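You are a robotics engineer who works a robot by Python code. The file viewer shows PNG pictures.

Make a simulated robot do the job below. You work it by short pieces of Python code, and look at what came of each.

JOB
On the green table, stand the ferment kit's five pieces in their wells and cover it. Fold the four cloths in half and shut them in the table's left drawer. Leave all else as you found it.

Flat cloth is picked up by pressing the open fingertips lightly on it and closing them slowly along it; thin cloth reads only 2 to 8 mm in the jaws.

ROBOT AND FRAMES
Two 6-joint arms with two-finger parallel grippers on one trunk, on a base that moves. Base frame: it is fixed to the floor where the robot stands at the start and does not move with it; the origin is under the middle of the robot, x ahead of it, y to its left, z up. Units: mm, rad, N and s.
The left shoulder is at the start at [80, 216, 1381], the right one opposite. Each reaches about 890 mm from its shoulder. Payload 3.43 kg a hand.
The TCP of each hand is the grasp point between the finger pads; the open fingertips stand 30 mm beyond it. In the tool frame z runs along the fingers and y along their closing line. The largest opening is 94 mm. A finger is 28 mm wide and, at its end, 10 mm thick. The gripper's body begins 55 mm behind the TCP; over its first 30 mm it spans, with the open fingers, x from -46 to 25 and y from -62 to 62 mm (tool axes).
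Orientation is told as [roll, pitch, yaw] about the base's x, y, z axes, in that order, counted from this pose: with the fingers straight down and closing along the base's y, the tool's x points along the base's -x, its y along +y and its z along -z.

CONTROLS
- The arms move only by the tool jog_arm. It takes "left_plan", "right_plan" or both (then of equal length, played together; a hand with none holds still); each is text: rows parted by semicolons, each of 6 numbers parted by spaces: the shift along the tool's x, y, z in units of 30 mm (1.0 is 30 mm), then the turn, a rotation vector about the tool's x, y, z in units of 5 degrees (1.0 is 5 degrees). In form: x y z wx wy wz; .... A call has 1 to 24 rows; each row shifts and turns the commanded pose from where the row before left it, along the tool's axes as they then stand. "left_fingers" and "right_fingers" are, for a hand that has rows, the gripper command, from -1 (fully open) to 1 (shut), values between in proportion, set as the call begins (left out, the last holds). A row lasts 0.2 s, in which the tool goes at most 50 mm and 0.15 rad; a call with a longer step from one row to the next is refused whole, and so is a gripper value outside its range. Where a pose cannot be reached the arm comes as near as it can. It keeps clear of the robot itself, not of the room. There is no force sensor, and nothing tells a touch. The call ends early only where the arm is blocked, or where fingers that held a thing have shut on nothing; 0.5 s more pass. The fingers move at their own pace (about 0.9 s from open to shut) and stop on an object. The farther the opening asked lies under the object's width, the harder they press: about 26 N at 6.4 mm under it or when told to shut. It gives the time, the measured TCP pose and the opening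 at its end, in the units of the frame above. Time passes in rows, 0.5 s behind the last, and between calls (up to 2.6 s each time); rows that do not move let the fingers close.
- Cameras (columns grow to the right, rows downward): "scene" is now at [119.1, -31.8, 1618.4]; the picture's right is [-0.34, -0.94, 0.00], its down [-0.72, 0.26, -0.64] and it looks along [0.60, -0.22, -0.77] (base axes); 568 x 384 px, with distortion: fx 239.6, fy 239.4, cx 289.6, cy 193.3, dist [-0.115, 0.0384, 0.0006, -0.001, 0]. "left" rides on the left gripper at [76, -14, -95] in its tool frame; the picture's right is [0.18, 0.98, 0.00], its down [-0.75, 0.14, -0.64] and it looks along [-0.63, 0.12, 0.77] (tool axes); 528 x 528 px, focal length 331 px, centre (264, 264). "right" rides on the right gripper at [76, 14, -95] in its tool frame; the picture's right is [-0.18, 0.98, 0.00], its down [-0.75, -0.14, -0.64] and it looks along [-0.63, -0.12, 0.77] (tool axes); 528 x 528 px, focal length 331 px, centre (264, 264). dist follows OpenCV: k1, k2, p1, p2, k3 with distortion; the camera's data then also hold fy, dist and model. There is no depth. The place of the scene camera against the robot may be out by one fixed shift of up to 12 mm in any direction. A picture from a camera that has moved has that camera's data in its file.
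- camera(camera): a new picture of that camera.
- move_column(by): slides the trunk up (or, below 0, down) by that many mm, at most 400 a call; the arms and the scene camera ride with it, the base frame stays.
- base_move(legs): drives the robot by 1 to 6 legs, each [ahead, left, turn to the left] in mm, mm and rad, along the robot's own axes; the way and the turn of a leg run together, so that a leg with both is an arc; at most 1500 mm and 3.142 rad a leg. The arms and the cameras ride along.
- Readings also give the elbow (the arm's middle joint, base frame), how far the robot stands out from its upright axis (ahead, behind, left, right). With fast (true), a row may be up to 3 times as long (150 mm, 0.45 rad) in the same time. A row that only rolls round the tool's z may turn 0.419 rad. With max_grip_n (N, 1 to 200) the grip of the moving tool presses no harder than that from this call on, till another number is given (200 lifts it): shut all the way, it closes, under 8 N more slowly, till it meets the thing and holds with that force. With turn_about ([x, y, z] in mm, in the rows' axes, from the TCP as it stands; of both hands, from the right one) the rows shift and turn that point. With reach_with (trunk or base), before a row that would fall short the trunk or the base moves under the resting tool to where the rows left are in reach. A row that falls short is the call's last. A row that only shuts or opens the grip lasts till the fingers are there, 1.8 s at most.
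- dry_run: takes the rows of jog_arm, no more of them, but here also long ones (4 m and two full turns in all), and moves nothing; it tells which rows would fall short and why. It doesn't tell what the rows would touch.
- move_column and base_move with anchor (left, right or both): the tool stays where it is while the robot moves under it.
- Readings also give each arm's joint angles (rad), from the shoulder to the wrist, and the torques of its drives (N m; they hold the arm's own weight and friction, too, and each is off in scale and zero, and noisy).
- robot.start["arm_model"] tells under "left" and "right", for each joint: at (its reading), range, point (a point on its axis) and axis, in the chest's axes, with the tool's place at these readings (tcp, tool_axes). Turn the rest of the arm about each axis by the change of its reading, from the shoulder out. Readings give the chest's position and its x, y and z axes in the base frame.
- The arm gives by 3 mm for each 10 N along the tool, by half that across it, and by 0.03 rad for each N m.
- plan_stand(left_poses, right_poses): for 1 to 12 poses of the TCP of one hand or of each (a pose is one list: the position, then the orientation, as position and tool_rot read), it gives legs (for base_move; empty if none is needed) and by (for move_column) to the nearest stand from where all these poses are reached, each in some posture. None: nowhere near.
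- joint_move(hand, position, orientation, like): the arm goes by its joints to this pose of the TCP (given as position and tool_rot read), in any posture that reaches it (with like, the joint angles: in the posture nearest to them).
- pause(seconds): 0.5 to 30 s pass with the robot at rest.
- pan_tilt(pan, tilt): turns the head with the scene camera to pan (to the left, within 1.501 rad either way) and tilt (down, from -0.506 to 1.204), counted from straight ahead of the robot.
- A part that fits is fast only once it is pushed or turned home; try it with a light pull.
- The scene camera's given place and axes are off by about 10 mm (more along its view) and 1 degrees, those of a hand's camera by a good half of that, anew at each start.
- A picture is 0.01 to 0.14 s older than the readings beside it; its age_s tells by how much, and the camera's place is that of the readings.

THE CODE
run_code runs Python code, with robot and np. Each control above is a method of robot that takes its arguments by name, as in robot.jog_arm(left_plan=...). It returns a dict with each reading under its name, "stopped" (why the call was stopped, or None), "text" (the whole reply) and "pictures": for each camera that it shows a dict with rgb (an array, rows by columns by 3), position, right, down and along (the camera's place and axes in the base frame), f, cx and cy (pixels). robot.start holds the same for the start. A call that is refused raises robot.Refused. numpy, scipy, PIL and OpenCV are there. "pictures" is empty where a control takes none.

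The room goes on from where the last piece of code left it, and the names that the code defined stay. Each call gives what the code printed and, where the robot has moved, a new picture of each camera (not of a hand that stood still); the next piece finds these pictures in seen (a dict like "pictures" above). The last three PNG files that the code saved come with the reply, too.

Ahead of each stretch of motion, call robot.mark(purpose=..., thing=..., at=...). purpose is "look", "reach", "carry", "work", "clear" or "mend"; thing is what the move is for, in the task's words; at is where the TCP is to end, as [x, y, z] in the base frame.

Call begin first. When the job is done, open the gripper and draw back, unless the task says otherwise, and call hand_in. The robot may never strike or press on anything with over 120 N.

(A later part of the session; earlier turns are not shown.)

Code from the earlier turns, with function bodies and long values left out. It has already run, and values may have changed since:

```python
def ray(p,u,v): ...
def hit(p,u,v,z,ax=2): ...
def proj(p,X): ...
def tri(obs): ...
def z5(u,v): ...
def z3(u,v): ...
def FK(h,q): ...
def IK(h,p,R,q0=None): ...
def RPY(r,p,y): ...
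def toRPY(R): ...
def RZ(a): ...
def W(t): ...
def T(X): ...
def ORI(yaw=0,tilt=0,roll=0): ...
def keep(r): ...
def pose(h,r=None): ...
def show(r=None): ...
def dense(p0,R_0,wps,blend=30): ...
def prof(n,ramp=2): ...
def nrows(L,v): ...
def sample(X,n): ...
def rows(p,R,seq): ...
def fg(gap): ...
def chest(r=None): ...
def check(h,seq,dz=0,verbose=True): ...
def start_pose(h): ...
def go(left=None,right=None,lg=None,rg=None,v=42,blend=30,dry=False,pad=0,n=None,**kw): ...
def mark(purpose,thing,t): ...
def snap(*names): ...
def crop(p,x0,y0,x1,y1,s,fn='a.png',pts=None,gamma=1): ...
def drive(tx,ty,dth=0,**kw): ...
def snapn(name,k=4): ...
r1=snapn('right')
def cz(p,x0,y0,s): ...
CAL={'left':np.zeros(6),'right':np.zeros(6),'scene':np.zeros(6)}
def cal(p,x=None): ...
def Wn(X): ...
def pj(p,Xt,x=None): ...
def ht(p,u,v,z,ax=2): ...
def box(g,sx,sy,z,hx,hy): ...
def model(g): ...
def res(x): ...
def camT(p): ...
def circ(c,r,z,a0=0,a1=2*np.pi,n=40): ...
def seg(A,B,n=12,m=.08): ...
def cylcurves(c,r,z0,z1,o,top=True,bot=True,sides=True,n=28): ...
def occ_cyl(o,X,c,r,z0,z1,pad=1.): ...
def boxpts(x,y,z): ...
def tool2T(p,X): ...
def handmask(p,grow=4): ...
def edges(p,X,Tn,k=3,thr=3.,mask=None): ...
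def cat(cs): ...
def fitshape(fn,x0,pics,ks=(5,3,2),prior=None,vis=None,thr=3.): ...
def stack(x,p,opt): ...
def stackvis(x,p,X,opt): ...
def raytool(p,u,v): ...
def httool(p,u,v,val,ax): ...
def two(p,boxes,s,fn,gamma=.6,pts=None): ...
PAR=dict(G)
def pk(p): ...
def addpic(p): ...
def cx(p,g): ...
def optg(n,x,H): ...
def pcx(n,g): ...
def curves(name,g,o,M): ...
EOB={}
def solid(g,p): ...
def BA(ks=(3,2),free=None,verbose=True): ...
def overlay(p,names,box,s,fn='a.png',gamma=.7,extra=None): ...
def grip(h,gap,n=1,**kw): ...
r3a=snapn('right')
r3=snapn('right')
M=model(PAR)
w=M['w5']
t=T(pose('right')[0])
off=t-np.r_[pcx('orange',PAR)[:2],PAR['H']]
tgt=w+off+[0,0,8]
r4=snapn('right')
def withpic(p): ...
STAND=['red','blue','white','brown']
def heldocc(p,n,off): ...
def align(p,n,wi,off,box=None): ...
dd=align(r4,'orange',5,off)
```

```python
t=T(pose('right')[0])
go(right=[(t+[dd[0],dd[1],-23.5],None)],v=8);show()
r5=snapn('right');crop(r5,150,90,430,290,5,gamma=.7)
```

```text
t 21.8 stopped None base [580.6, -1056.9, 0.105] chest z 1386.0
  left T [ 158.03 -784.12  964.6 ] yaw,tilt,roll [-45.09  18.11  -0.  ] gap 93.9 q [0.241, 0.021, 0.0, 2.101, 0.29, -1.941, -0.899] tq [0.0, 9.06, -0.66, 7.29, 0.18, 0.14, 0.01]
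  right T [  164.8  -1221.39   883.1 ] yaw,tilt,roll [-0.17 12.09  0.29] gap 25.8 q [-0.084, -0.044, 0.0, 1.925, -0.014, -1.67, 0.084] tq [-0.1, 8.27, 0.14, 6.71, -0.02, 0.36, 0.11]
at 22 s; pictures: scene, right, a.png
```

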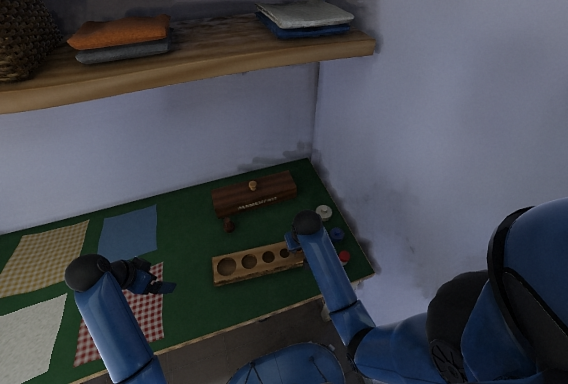

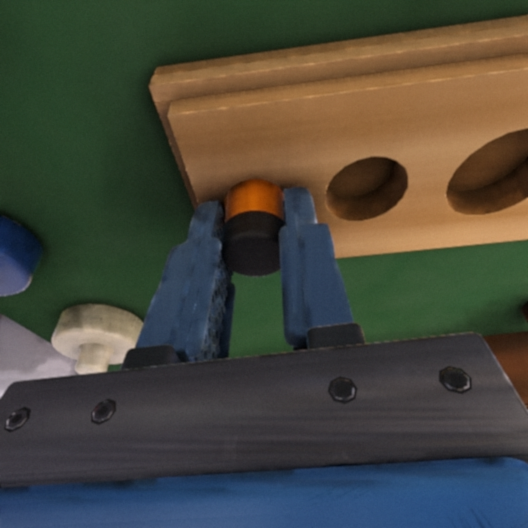

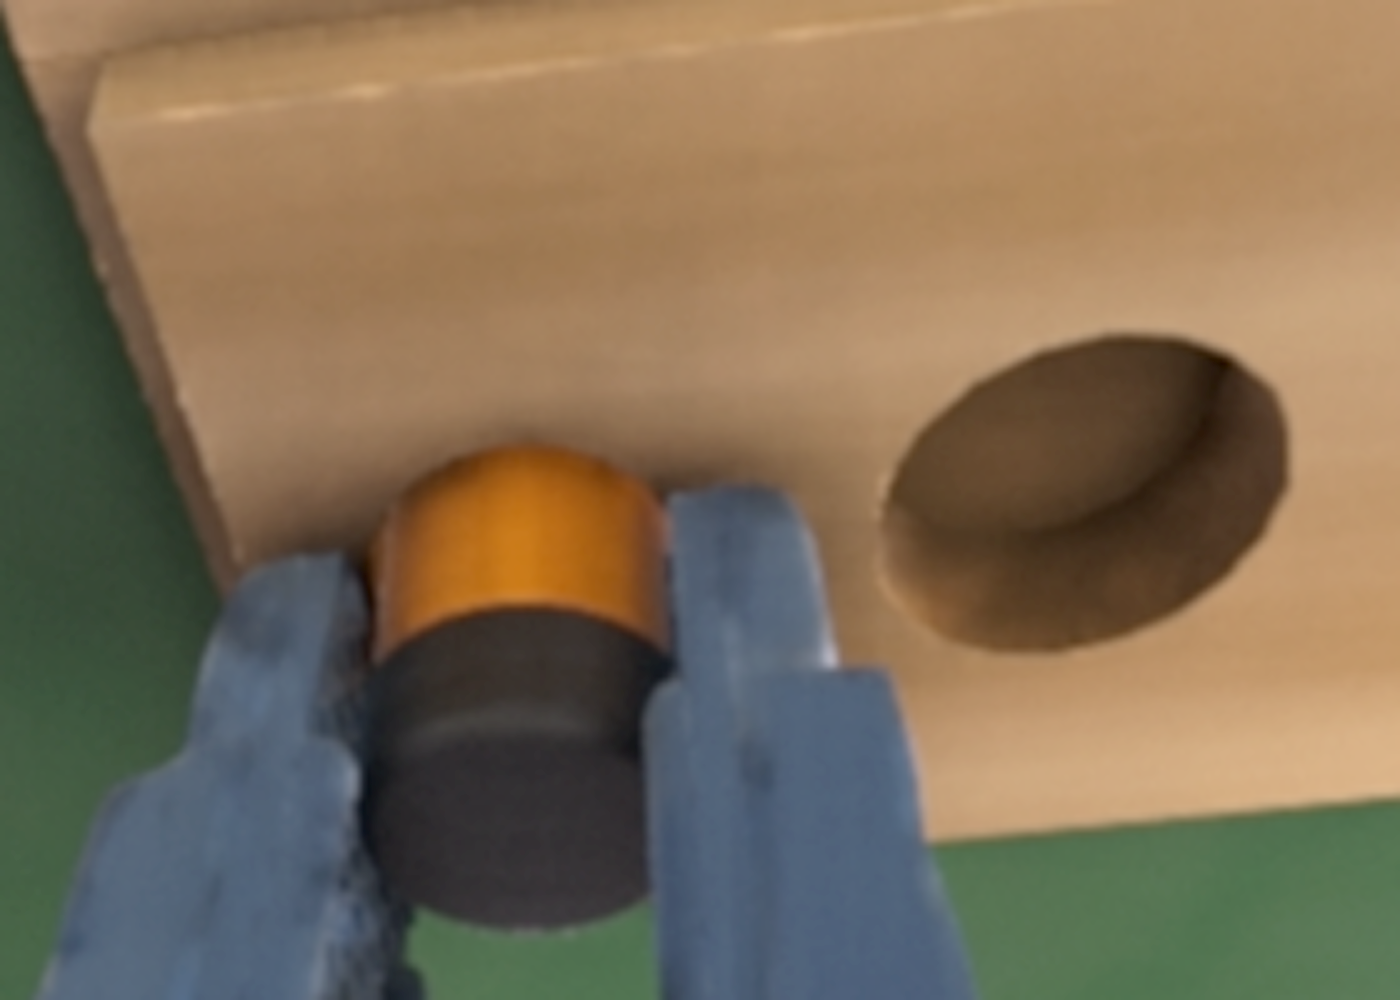

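```python
t=T(pose('right')[0])
mark('clear','orange vial',t+[0,0,45])
grip('right',50)
r5b=snapn('right',2)
mark('reach','wooden tamper of the ferment kit',[338,-1012,930])
go(right=[(t+[0,0,58],None),([300,-1045,945],None),([338,-1012,930],ORI(0,12))],v=42,blend=22);show()
r6=snapn('right');s6=snapn('scene')
crop(r6,170,70,370,280,5,gamma=.6);crop(r5b,150,90,430,290,4,'b.png',gamma=.7)
```

```text
t 25.3 stopped None base [580.6, -1056.9, 0.105] chest z 1386.0
  left T [ 158.03 -784.12  964.6 ] yaw,tilt,roll [-45.09  18.11  -0.  ] gap 93.9 q [0.241, 0.021, 0.0, 2.101, 0.29, -1.941, -0.899] tq [0.07, 9.36, -0.82, 7.32, 0.16, 0.16, -0.05]
  right T [  337.19 -1012.26   929.5 ] yaw,tilt,roll [-0.17 11.8  -0.  ] gap 49.8 q [-0.438, 0.62, 0.0, 1.122, -0.089, -1.555, 0.436] tq [0.31, 20.4, -0.16, 6.48, -0.05, 0.34, 0.07]
at 25 s; pictures: scene, right, a.png, b.png
```

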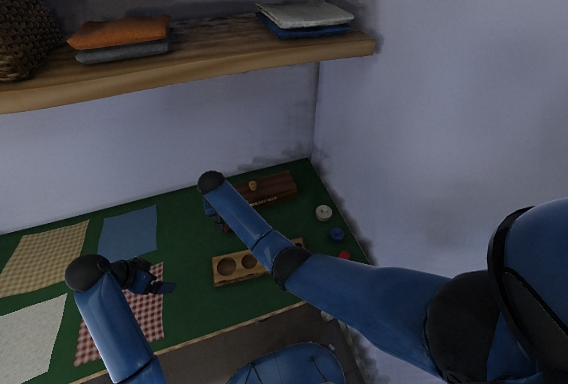

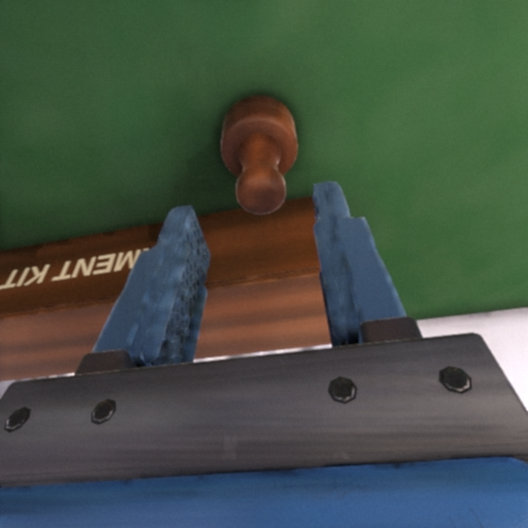

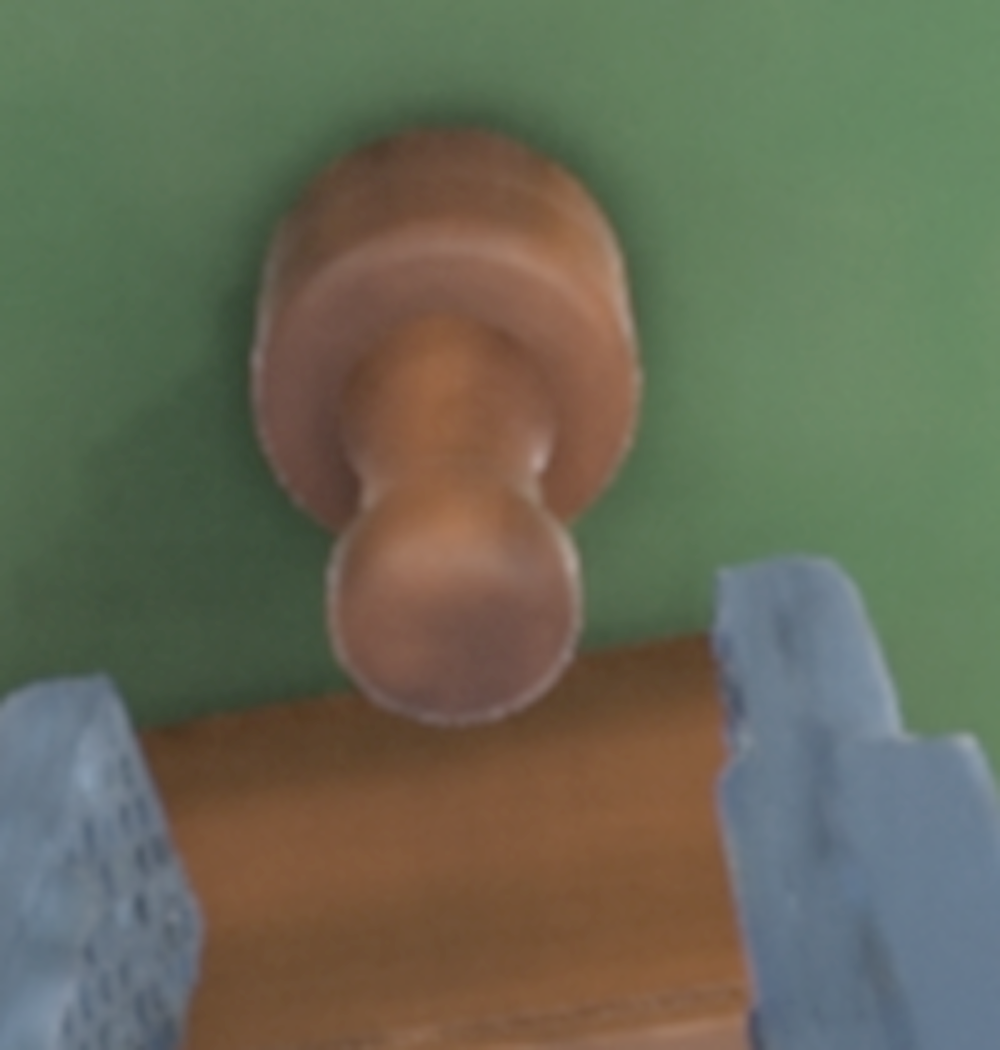

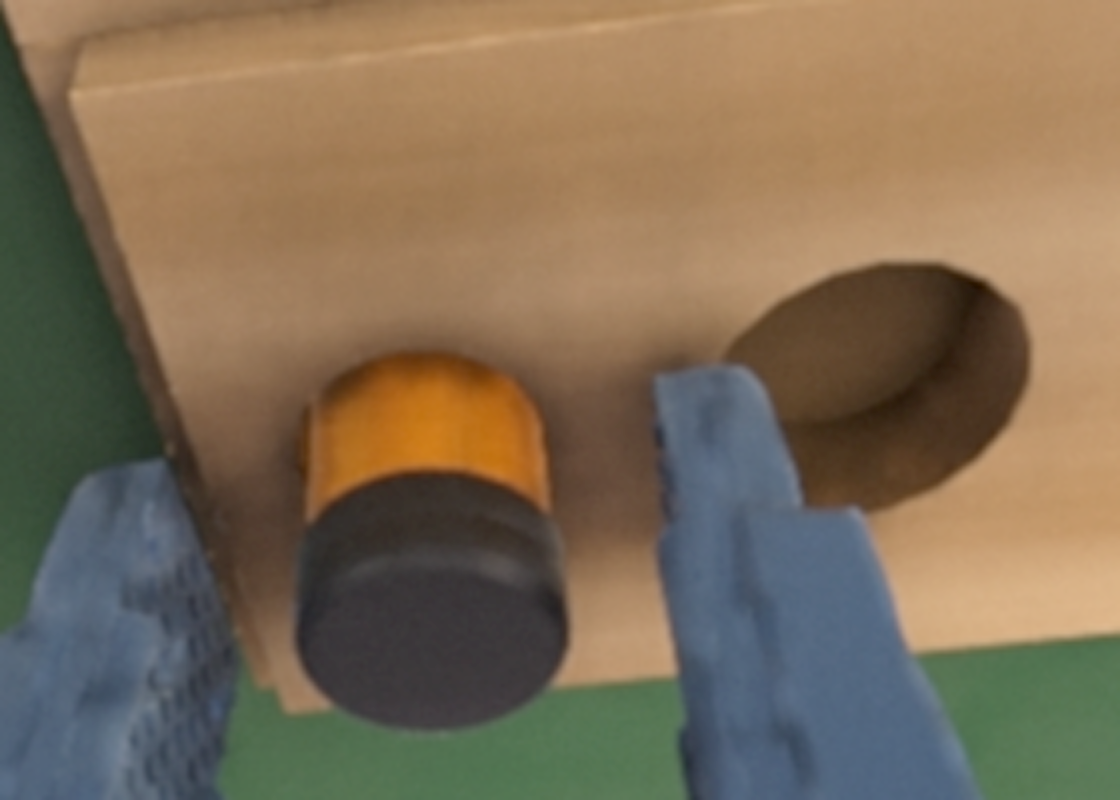

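```python
STAND=['red','blue','white','brown'];r6['standing']=STAND
EOB[r6['id']]=(r6,['brown','cbFL-cbFR']);D=BA(ks=(3,2),verbose=False)
x=pcx('brown',PAR);print(x,PAR['H'],PAR['tz'])
assert np.hypot(x[0]-346.8,x[1]+1012)<3
Hh=PAR['H'];g=np.array([x[0]-(36+29.3-54)*np.tan(np.radians(12)),x[1],Hh+36+29.3])
go(right=[(g,ORI(0,12))],v=22)
grip('right',0,max_grip_n=12);show()
r7=snapn('right');crop(r7,170,90,370,300,4,gamma=.6)
```

```text
[  346.14 -1011.57    21.2     20.08    11.05    60.08] 821.932456004829 846.5109910802261
t 28.8 stopped None base [580.6, -1056.9, 0.105] chest z 1386.0
  left T [ 158.14 -784.03  964.5 ] yaw,tilt,roll [-45.09  18.11  -0.  ] gap 93.9 q [0.241, 0.021, 0.0, 2.101, 0.29, -1.941, -0.899] tq [-0.31, 9.35, -0.54, 7.42, 0.17, 0.16, -0.01]
  right T [  344.57 -1011.94   887.2 ] yaw,tilt,roll [ 0.34 12.09 -0.17] gap 22.8 q [-0.435, 0.646, 0.0, 0.942, -0.093, -1.398, 0.438] tq [0.58, 20.11, -0.02, 6.66, -0.07, 0.26, 0.06]
at 29 s; pictures: scene, right, a.png
```

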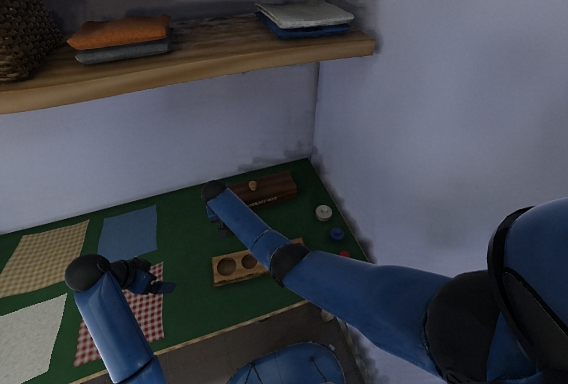

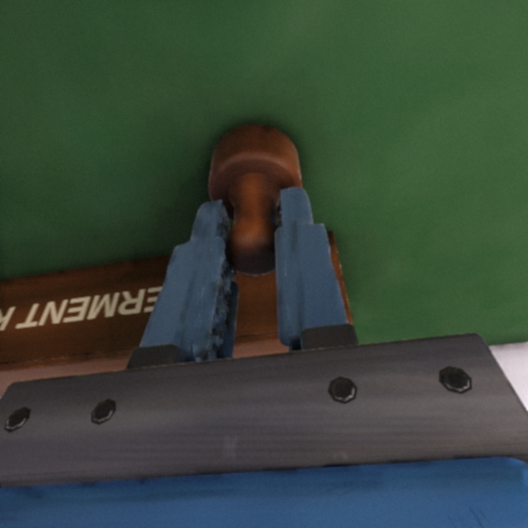

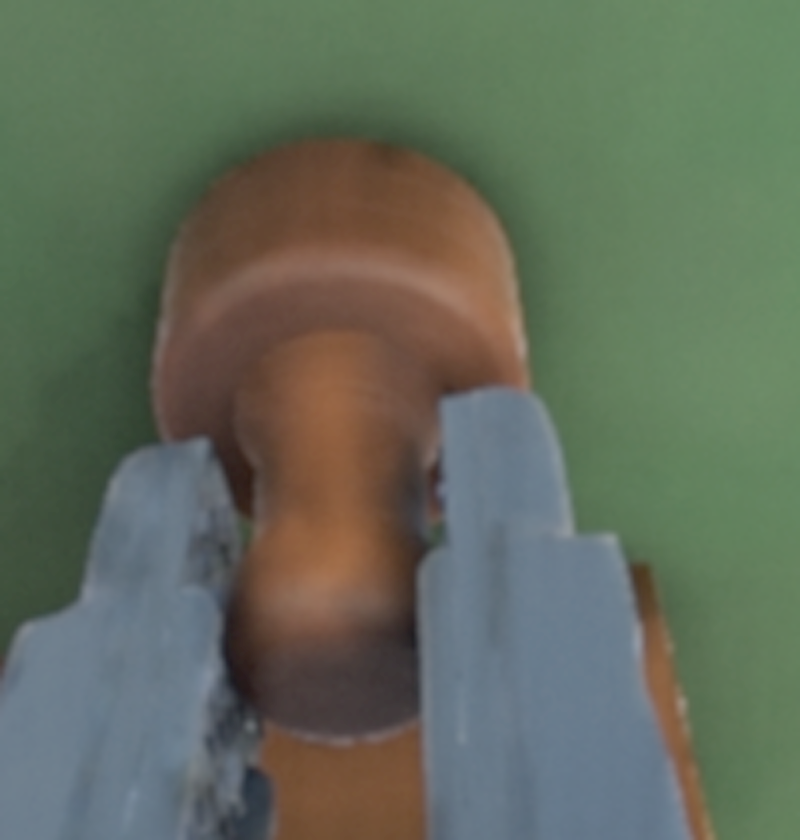

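```python
M=model(PAR);w=M['w3'];t=T(pose('right')[0]);off=t-np.r_[pcx('brown',PAR)[:2],PAR['H']];print(w,off)
tgt=w+off+[0,0,8]
mark('carry','wooden tamper to its well',tgt-[0,0,25])
go(right=[(t+[-4,0,50],None),(tgt+[8,4,20],None),(tgt,ORI(0,12))],v=38,blend=22);show()
r8=snapn('right');STAND=['red','blue','white']
r8['standing']=STAND;r8['occ']=heldocc(r8,'brown',off)+[(M['w5'][:2],14,829,876)]
EOB[r8['id']]=(r8,['w2','w3','w4','w1','trBL-trBR'])
D=BA(ks=(3,2),verbose=False);print(PAR['H'],PAR['tz'],CAL['right'])
dd=align(r8,'brown',3,off)
```

```text
[  174.95 -1117.65   846.51] [-1.57 -0.37 65.27]
t 31.2 stopped None base [580.6, -1056.9, 0.105] chest z 1386.0
  left T [ 158.24 -784.04  964.5 ] yaw,tilt,roll [-45.09  18.11  -0.  ] gap 93.9 q [0.241, 0.021, 0.0, 2.101, 0.29, -1.941, -0.899] tq [-0.15, 8.85, -0.35, 7.33, 0.19, 0.19, 0.0]
  right T [  173.03 -1117.58   919.3 ] yaw,tilt,roll [-0.17 11.8   0.11] gap 22.8 q [-0.368, 0.068, 0.0, 1.915, -0.075, -1.789, 0.349] tq [0.22, 11.35, 0.12, 6.44, -0.07, 0.42, 0.05]
821.7592951610226 846.3133827194439 [ 4.36 -1.93  1.4   0.15 -0.56 -0.16]
piece [  175.22 -1117.64    21.49] bottom z 854.0 0.1 32 | well [  175.03 -1117.52    21.61] 0.13 35 | model well [  175.   -1117.63   846.31] expected piece [  174.6  -1117.21   854.03]
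move by [-0.18  0.12]
at 31 s; pictures: scene, right, a.png
```

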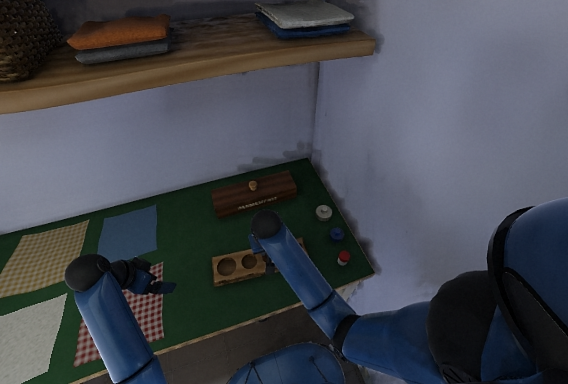

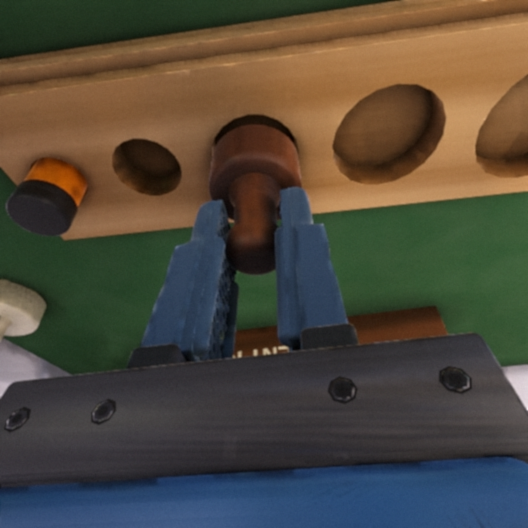

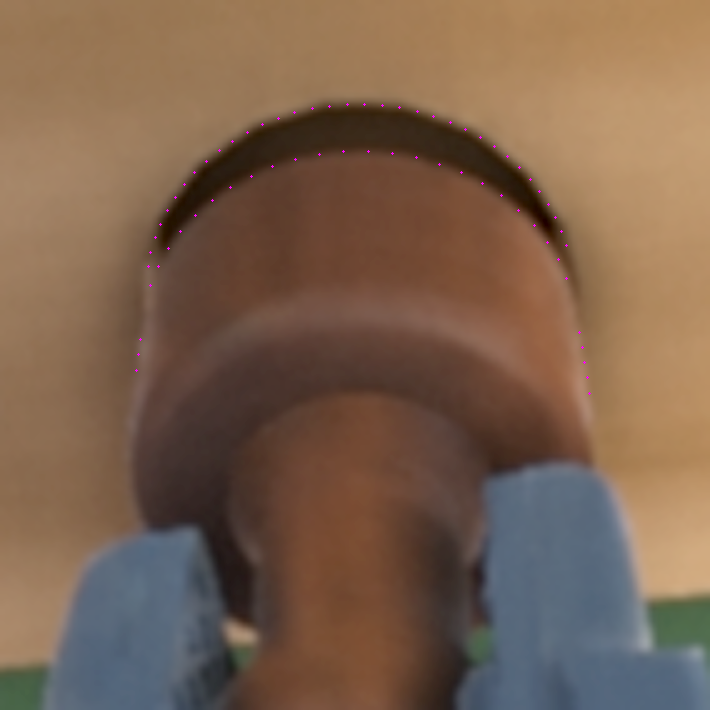

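```python
t=T(pose('right')[0])
go(right=[(t+[dd[0],dd[1],-24],None)],v=8);show()
r9=snapn('right',2);crop(r9,150,90,430,290,4,gamma=.7)
print(ht(r4,0,345,821.7),ht(r1,0,94,821.7),ht(r1,160,283,821.7))
for p,q in ((r1,(201,345)),(r1,(200,358))): print('wall corner ray',[ht(p,*q,y,1) for y in(-1445,-1455,-1470)])
```

```text
t 32.5 stopped None base [580.6, -1056.9, 0.105] chest z 1386.0
  left T [ 158.03 -784.12  964.6 ] yaw,tilt,roll [-45.09  18.11  -0.  ] gap 93.9 q [0.241, 0.021, 0.0, 2.101, 0.29, -1.941, -0.899] tq [-0.08, 9.19, -0.54, 7.36, 0.15, 0.19, -0.01]
  right T [  172.88 -1117.06   895.4 ] yaw,tilt,roll [-0.17 11.8   0.11] gap 22.8 q [-0.37, 0.052, 0.0, 1.857, -0.075, -1.716, 0.356] tq [-0.12, 10.2, 0.1, 6.97, -0.1, 0.34, 0.11]
[  338.99 -1532.86   821.7 ] [   75.9  -1444.21   821.7 ] [  377.8  -1443.41   821.7 ]
wall corner ray [array([  576.97, -1445.  ,   845.88]), array([  602.89, -1455.  ,   834.72]), array([  641.77, -1470.  ,   817.97])]
wall corner ray [array([  576.89, -1445.  ,   872.56]), array([  602.81, -1455.  ,   862.55]), array([  641.68, -1470.  ,   847.53])]
at 33 s; pictures: scene, right, a.png
```

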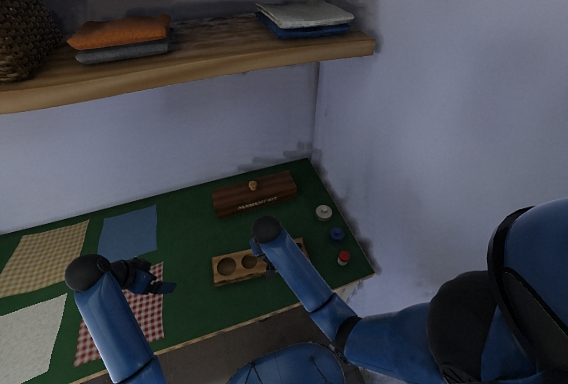

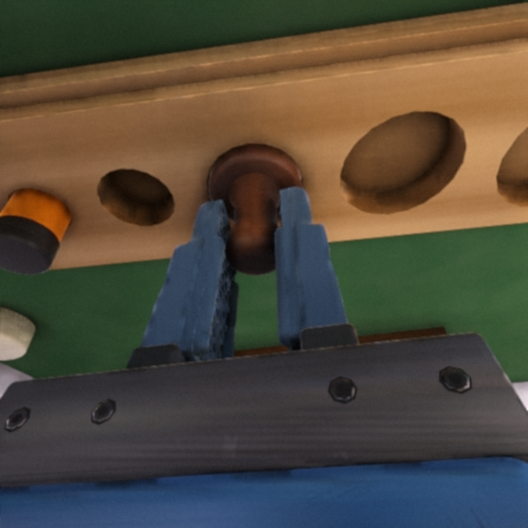

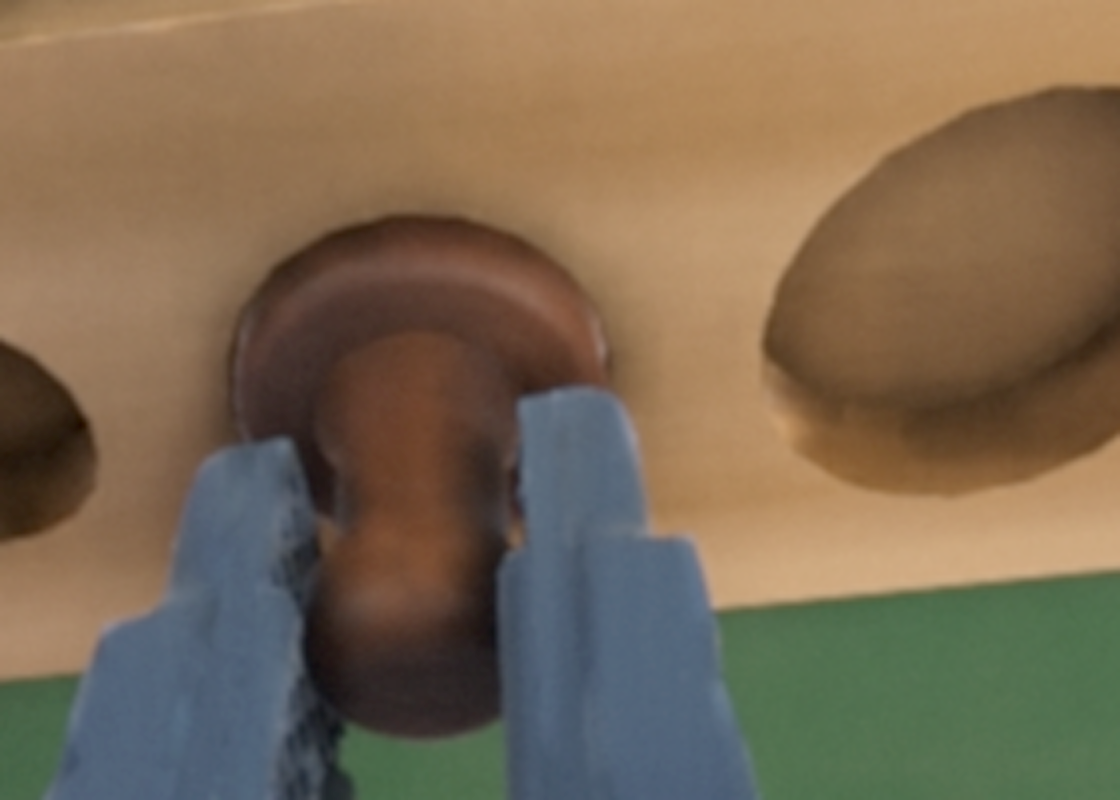

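```python
t=T(pose('right')[0])
mark('clear','wooden tamper',t+[0,0,40])
grip('right',58)
x=pcx('red',PAR);YAW=-70;TL=10
def ahead(yaw): return np.array([np.cos(np.radians(yaw)),np.sin(np.radians(yaw)),0])
pre=np.r_[x[:2],918]-9*ahead(YAW)
wp=[(t+[-2,0,44],None),([110,-1310,935],ORI(-55,11)),(pre,ORI(YAW,TL))]
sq=go(right=wp,dry=True,blend=18)
mark('reach','red-capped jar of the ferment kit',pre)
if check('right',sq['right'])[0]<1.5:
    go(right=wp,blend=18);show()
    r10=snapn('right')
```

```text
rows 13
right worst 0.0 q end [ 0.23 -0.14  0.    2.14 -0.15 -1.9   0.94] max dq 0.07806433932127277
every row is in reach
t 36.6 stopped None base [580.6, -1056.9, 0.105] chest z 1386.0
  left T [ 158.03 -784.12  964.6 ] yaw,tilt,roll [-45.09  18.11  -0.  ] gap 93.9 q [0.241, 0.021, 0.0, 2.101, 0.29, -1.941, -0.899] tq [0.01, 9.41, -0.7, 7.53, 0.15, 0.21, -0.03]
  right T [   82.2  -1350.28   917.5 ] yaw,tilt,roll [-70.07  10.08   0.11] gap 57.8 q [0.232, -0.145, 0.0, 2.142, -0.154, -1.894, 0.934] tq [0.0, 6.16, 0.01, 6.29, -0.22, 0.31, 0.07]
at 37 s; pictures: scene, right
```

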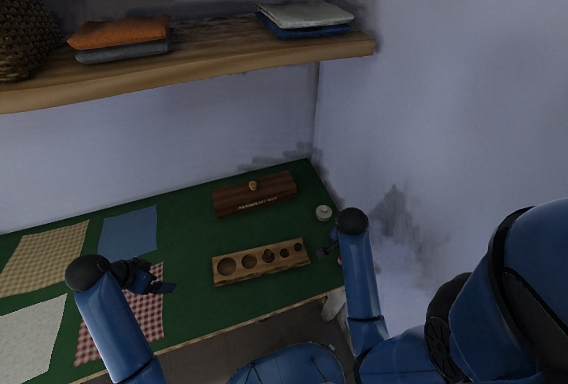

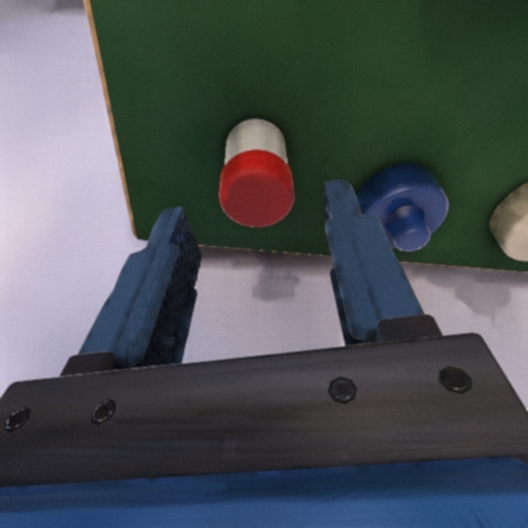

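```python
r10['standing']=STAND;EOB[r10['id']]=(r10,['red','blue','white']);D=BA(ks=(3,2),verbose=False)
x=pcx('red',PAR);print(x,pcx('blue',PAR),pcx('white',PAR),PAR['H'],PAR['tz'],CAL['right'],[round(PAR['%s_%d'%(pk(r10),i)],2) for i in range(6)])
print('table edge',ht(r10,84,0,PAR['H']),ht(r10,134,237,PAR['H']),ht(r10,528,271,PAR['H']))
assert np.hypot(x[0]-85.9,x[1]+1358)<3
Hh=PAR['H'];g=np.r_[x[:2],Hh+24+29.5]-(53.5-40)*np.tan(np.radians(TL))*ahead(YAW)
mark('reach','red-capped jar of the ferment kit',g)
go(right=[(g,ORI(YAW,TL))],v=22)
grip('right',0,max_grip_n=12);show()
r11=snapn('right');crop(r11,170,110,370,320,4,gamma=.6)
```

```text
[   84.35 -1357.58    16.91    33.67    18.43    46.47] [  180.6  -1381.03    26.33    20.78    10.      39.16] [  287.21 -1375.07    32.2     20.64    10.61    39.45] 822.9587133216503 847.2968578502836 [ 4.38 -1.8  -0.12  0.13 -0.55 -0.1 ] [0.29, 0.14, 0.0, -0.02, 0.01, 0.06]
table edge [    4.67 -1301.93   822.96] [    6.37 -1440.87   822.96] [  331.82 -1438.6    822.96]
t 39.4 stopped None base [580.6, -1056.9, 0.105] chest z 1386.0
  left T [ 157.93 -784.11  964.6 ] yaw,tilt,roll [-45.09  18.11  -0.  ] gap 93.9 q [0.241, 0.021, 0.0, 2.101, 0.29, -1.941, -0.899] tq [-0.16, 9.05, -0.58, 7.59, 0.2, 0.19, -0.02]
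  right T [   83.4  -1355.03   876.3 ] yaw,tilt,roll [-69.96  10.08   0.  ] gap 34.6 q [0.246, -0.166, 0.0, 2.028, -0.148, -1.759, 0.941] tq [-0.49, 6.72, 0.09, 6.21, -0.19, 0.15, 0.13]
at 39 s; pictures: scene, right, a.png
```

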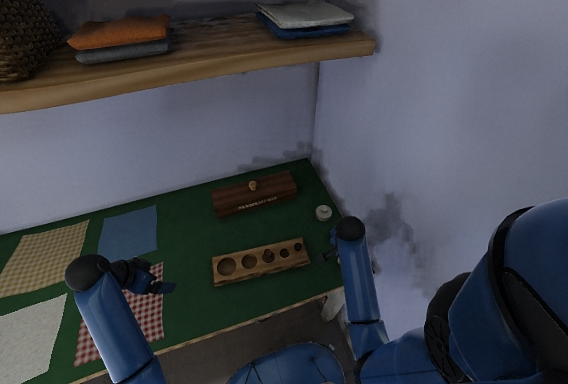

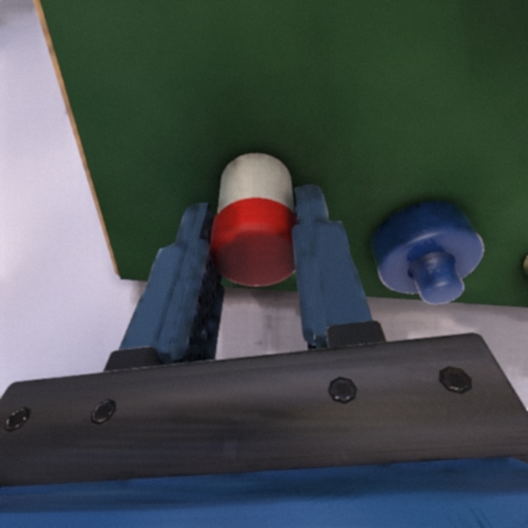

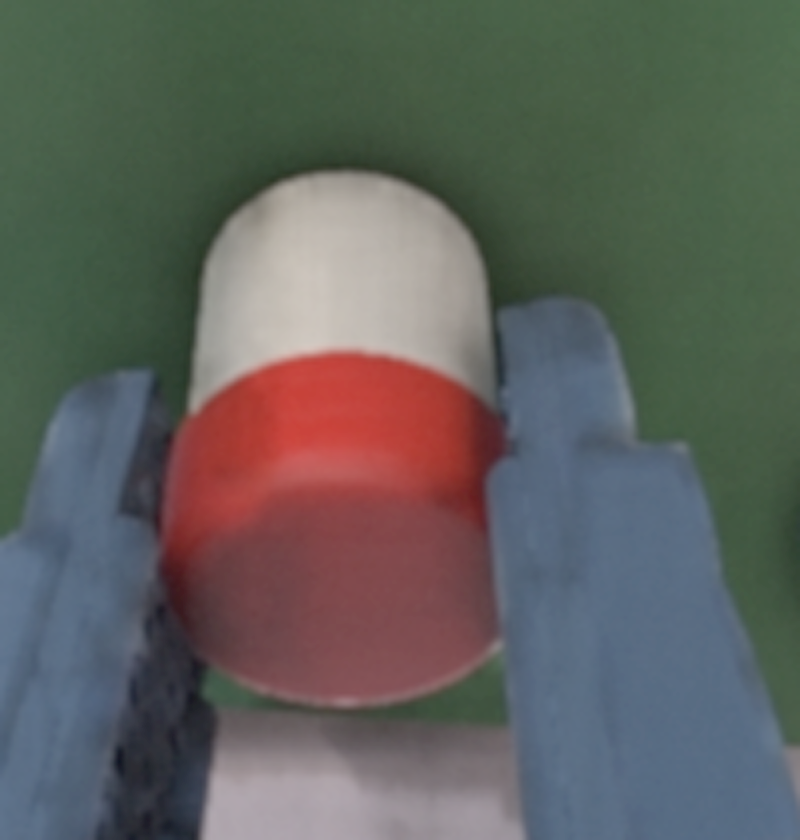

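```python
M=model(PAR);w=M['w4'];t=T(pose('right')[0]);off=t-np.r_[pcx('red',PAR)[:2],PAR['H']];print(w,off)
tgt=w+off+[0,0,8]
mark('carry','red-capped jar to its well',tgt-[0,0,25])
go(right=[(t+[0,4,48],None),([112,-1205,932],None),(tgt+[-6,0,19],None),(tgt,ORI(YAW,TL))],v=36,blend=18);show()
r12=snapn('right');STAND=['blue','white']
INW=[(M['w5'][:2],14,829,877),(M['w3'][:2],21.5,829,851),(M['w3'][:2],12,829,891)]
r12['standing']=STAND;r12['occ']=heldocc(r12,'red',off)+INW
EOB[r12['id']]=(r12,['w4','trBL-trBR'])
D=BA(ks=(3,2),verbose=False);print(PAR['H'],PAR['tz'],CAL['right'])
off[2]=t[2]-PAR['H']
dd=align(r12,'red',4,off)
```

```text
[  169.54 -1173.52   847.3 ] [-0.94  2.55 53.34]
t 41.7 stopped None base [580.6, -1056.9, 0.105] chest z 1386.0
  left T [ 157.71 -784.29  964.8 ] yaw,tilt,roll [-45.09  18.11  -0.  ] gap 93.9 q [0.241, 0.021, 0.0, 2.101, 0.29, -1.941, -0.899] tq [0.12, 9.1, -0.71, 7.66, 0.15, 0.19, -0.07]
  right T [  168.93 -1171.25   909.5 ] yaw,tilt,roll [-70.07   9.91   0.11] gap 34.6 q [-0.295, 0.108, 0.0, 1.836, -0.183, -1.929, 1.452] tq [0.46, 10.79, -0.18, 6.58, -0.09, 0.19, 0.07]
822.8881664166157 847.2881036539936 [ 4.47 -1.72 -0.1   0.15 -0.58 -0.09]
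piece [  169.77 -1173.73    16.83] bottom z 856.1 0.11 32 | well [  169.56 -1173.58    17.25] 0.18 37 | model well [  169.54 -1173.46   847.29] expected piece [  169.87 -1173.79   856.09]
move by [-0.21  0.15]
at 42 s; pictures: scene, right, a.png
```

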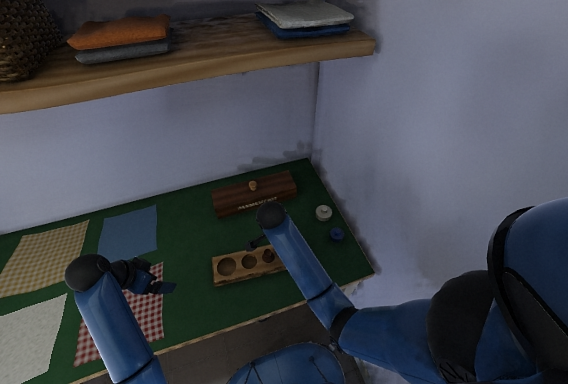

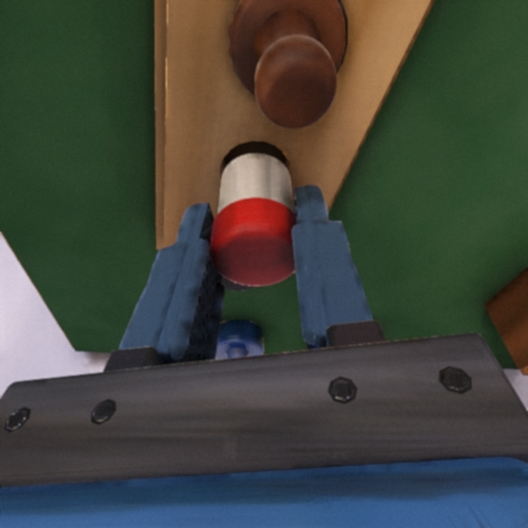

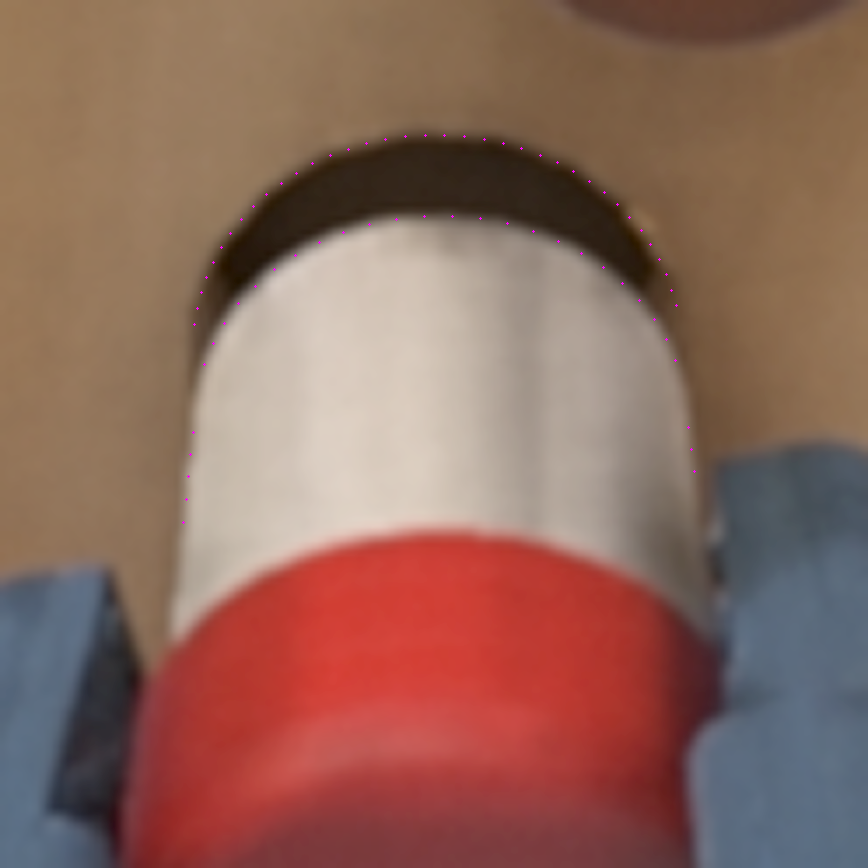

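```python
t=T(pose('right')[0])
go(right=[(t+[dd[0],dd[1],-25],None)],v=8);show()
r13=snapn('right',2);crop(r13,150,90,370,310,4,gamma=.7)
```

```text
t 43.1 stopped None base [580.6, -1056.9, 0.105] chest z 1386.0
  left T [ 158.13 -784.13  964.6 ] yaw,tilt,roll [-45.09  18.11  -0.  ] gap 93.9 q [0.241, 0.021, 0.0, 2.101, 0.29, -1.941, -0.899] tq [0.06, 9.14, -0.75, 7.2, 0.17, 0.2, -0.01]
  right T [  169.09 -1170.66   884.9 ] yaw,tilt,roll [-70.07   9.91   0.11] gap 34.6 q [-0.297, 0.094, 0.0, 1.777, -0.18, -1.855, 1.468] tq [-0.17, 10.62, -0.09, 6.58, -0.17, 0.14, 0.11]
at 43 s; pictures: scene, right, a.png
```

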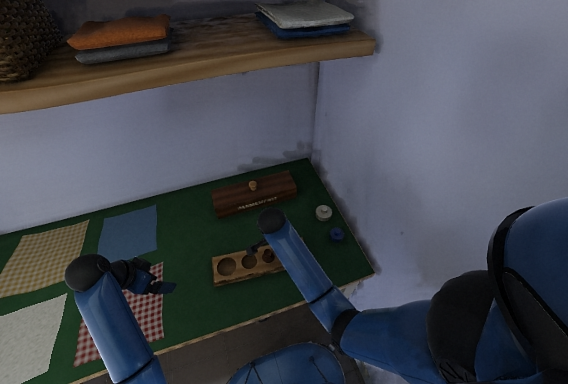

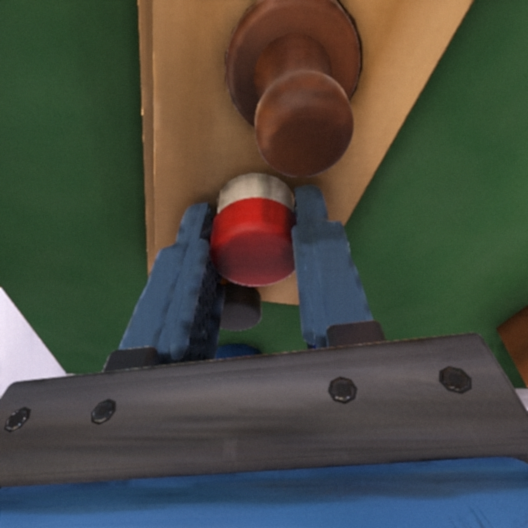

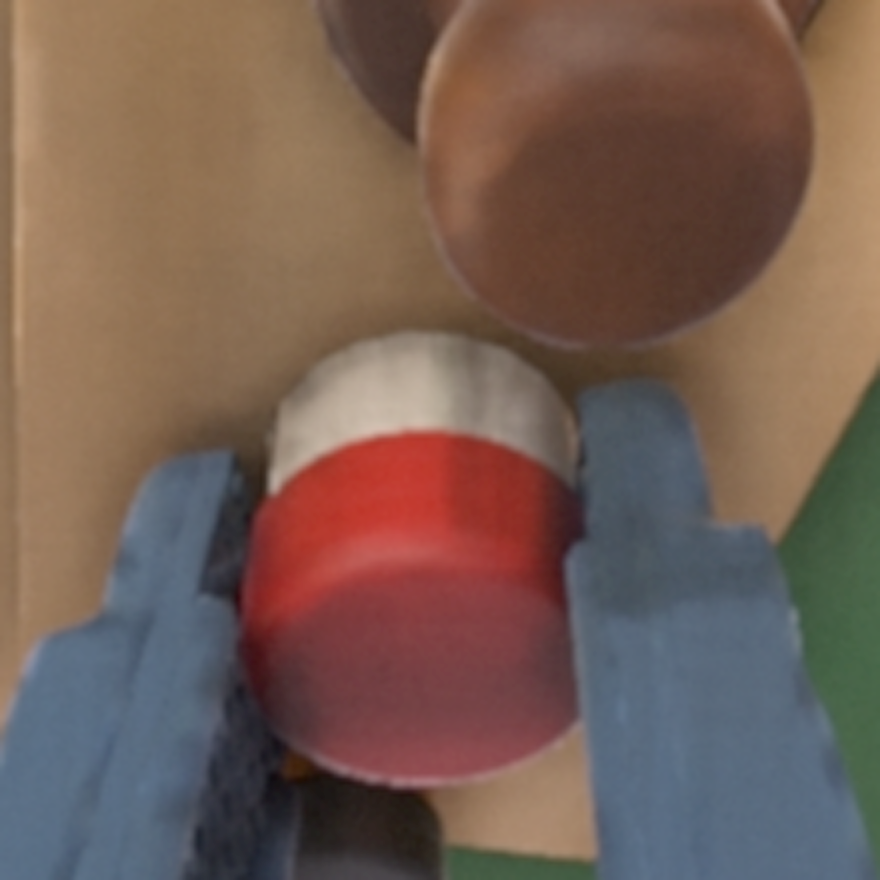

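```python
t=T(pose('right')[0])
mark('clear','red-capped jar',t+[0,0,42])
grip('right',47)
x=pcx('blue',PAR);YAW=-70;TL=8
pre=np.r_[x[:2],912]-9*ahead(YAW)
mark('reach','blue weight of the ferment kit',pre)
go(right=[(t+[0,2,44],None),(pre+[0,30,16],None),(pre,ORI(YAW,TL))],v=40,blend=16);show()
r14=snapn('right')
r14['standing']=STAND;EOB[r14['id']]=(r14,['blue','white']);D=BA(ks=(3,2),verbose=False)
x=pcx('blue',PAR);print(x,pcx('white',PAR),PAR['H'],PAR['tz'],CAL['right'])
overlay(r14,['blue'],(170,80,350,260),5)
```

```text
t 46.1 stopped None base [580.6, -1056.9, 0.105] chest z 1386.0
  left T [ 158.04 -784.02  964.6 ] yaw,tilt,roll [-45.09  18.11  -0.  ] gap 93.9 q [0.241, 0.021, 0.0, 2.101, 0.29, -1.941, -0.899] tq [0.01, 9.19, -0.47, 7.47, 0.16, 0.18, -0.05]
  right T [  176.99 -1373.33   911.1 ] yaw,tilt,roll [-69.96   8.02   0.11] gap 46.7 q [0.25, 0.124, 0.0, 1.826, -0.12, -1.868, 0.932] tq [-0.48, 11.18, 0.13, 6.61, -0.22, 0.26, 0.14]
[  180.32 -1380.93    26.32    20.57    10.15    39.08] [  286.98 -1375.1     32.23    20.48    10.95    39.12] 823.0775850208323 847.3922536800026 [ 4.53 -1.72 -0.32  0.14 -0.6  -0.09]
at 46 s; pictures: scene, right, a.png
```

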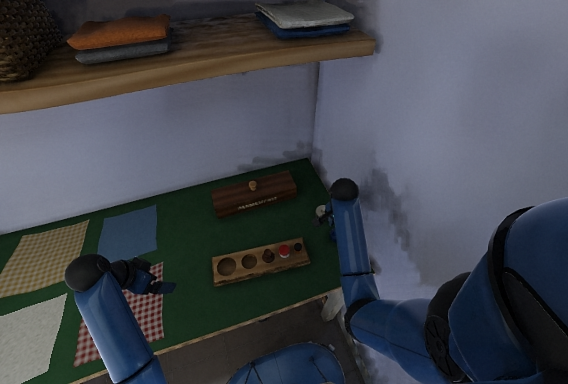

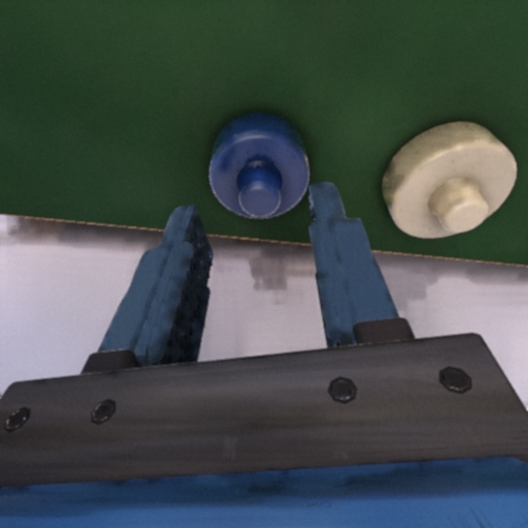

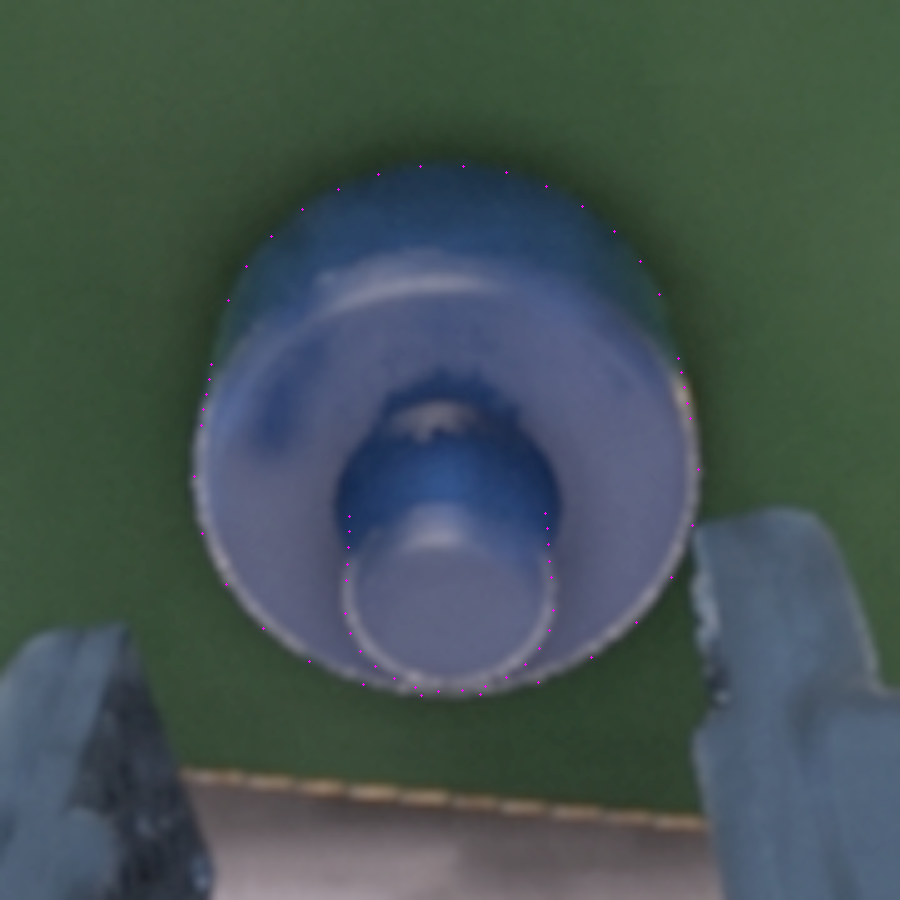

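```python
Hh=PAR['H'];g=np.r_[x[:2],Hh+26+29.7]-(55.7-32)*np.tan(np.radians(TL))*ahead(YAW)
mark('reach','blue weight of the ferment kit',g)
go(right=[(g,ORI(YAW,TL))],v=20)
grip('right',0,max_grip_n=18);show()
r15=snapn('right');crop(r15,170,100,370,310,4,gamma=.6)
```

```text
t 48.8 stopped None base [580.6, -1056.9, 0.105] chest z 1386.0
  left T [ 157.93 -784.11  964.6 ] yaw,tilt,roll [-45.09  18.11  -0.  ] gap 93.9 q [0.241, 0.021, 0.0, 2.101, 0.29, -1.941, -0.899] tq [-0.2, 9.0, -0.63, 7.52, 0.17, 0.18, -0.05]
  right T [  179.54 -1377.73   879.5 ] yaw,tilt,roll [-69.96   8.02  -0.11] gap 19.0 q [0.258, 0.119, 0.0, 1.733, -0.119, -1.772, 0.937] tq [0.06, 11.35, -0.05, 6.05, 0.08, 0.19, 0.1]
at 49 s; pictures: scene, right, a.png
```

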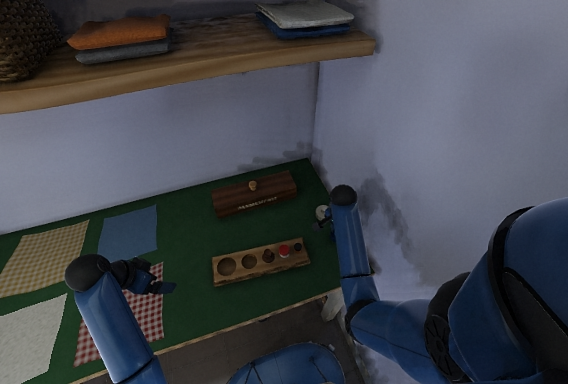

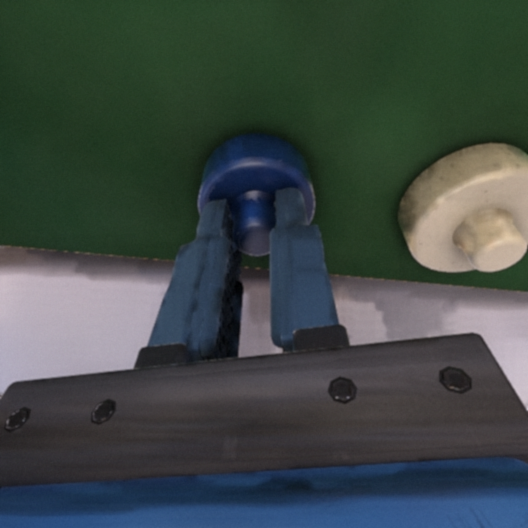

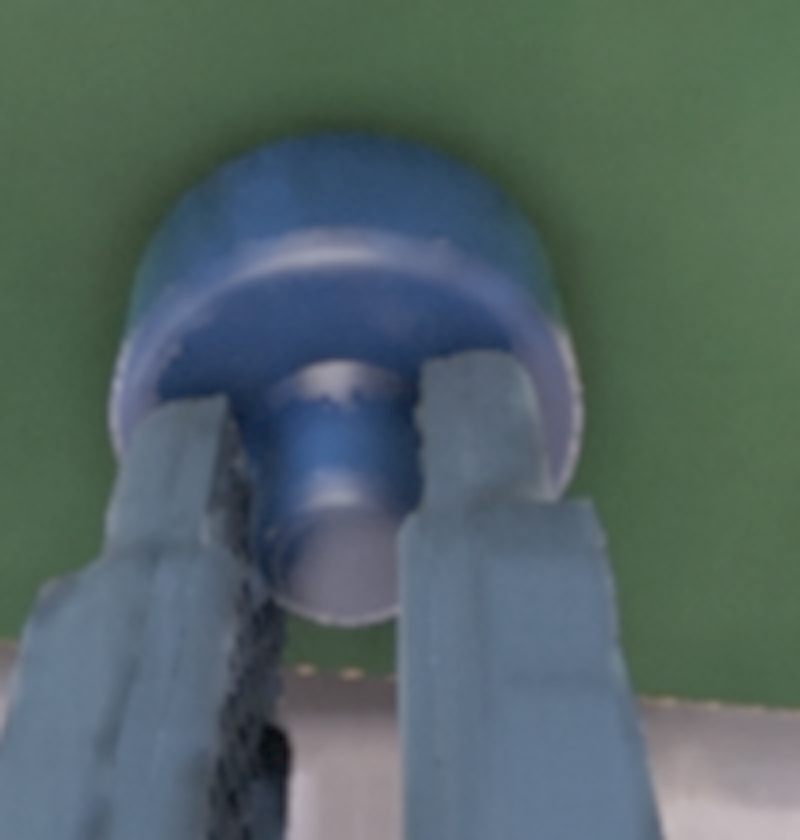

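```python
def offyaw(off,dy): return RZ(np.radians(dy))@off
M=model(PAR);w=M['w2'];t=T(pose('right')[0]);off=offyaw(t-np.r_[pcx('blue',PAR)[:2],PAR['H']],25);print(w,off)
tgt=w+off+[0,0,8]
wp=[(t+[0,4,46],None),([236,-1275,930],ORI(-62,TL)),([238,-1100,930],ORI(-48,TL)),(tgt+[8,0,16],ORI(-45,TL)),(tgt,ORI(-45,TL))]
sq=go(right=wp,dry=True,blend=20,v=40);assert check('right',sq['right'])[0]<1.5
mark('carry','blue weight to its well',tgt-[0,0,25])
go(right=wp,v=40,blend=20);show()
r16=snapn('right');STAND=['white']
INW+=[(M['w4'][:2],19,829,878)]
r16['standing']=STAND;r16['occ']=heldocc(r16,'blue',off)+INW
EOB[r16['id']]=(r16,['w1','w2','trBL-trBR'])
D=BA(ks=(3,2),verbose=False);print(PAR['H'],PAR['tz'],CAL['right'])
off[2]=t[2]-PAR['H']
dd=align(r16,'blue',2,off)
```

```text
[  178.99 -1051.19   847.39] [-2.06  2.57 56.42]
rows 13
right worst 0.0 q end [-0.54  0.23  0.    1.69 -0.14 -1.88  1.28] max dq 0.08864735423391339
every row is in reach
t 51.9 stopped None base [580.6, -1056.9, 0.105] chest z 1386.0
  left T [ 158.32 -784.15  964.5 ] yaw,tilt,roll [-45.09  18.11  -0.  ] gap 93.9 q [0.241, 0.021, 0.0, 2.101, 0.29, -1.941, -0.899] tq [-0.2, 9.0, -0.81, 7.3, 0.15, 0.13, -0.01]
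  right T [  176.92 -1048.91   912.2 ] yaw,tilt,roll [-45.26   8.08   0.11] gap 19.0 q [-0.543, 0.229, 0.0, 1.691, -0.145, -1.881, 1.286] tq [-0.11, 14.36, 0.02, 6.39, -0.14, 0.16, 0.14]
823.0388664356768 847.5827826857249 [ 4.43 -1.8  -0.18  0.12 -0.57 -0.09]
piece [  178.5  -1051.18    26.2 ] bottom z 855.7 0.11 34 | well [  178.89 -1051.62    26.65] 0.14 31 | model well [  178.9  -1051.41   847.58] expected piece [  178.98 -1051.47   855.74]
move by [ 0.39 -0.45]
at 52 s; pictures: scene, right, a.png
```

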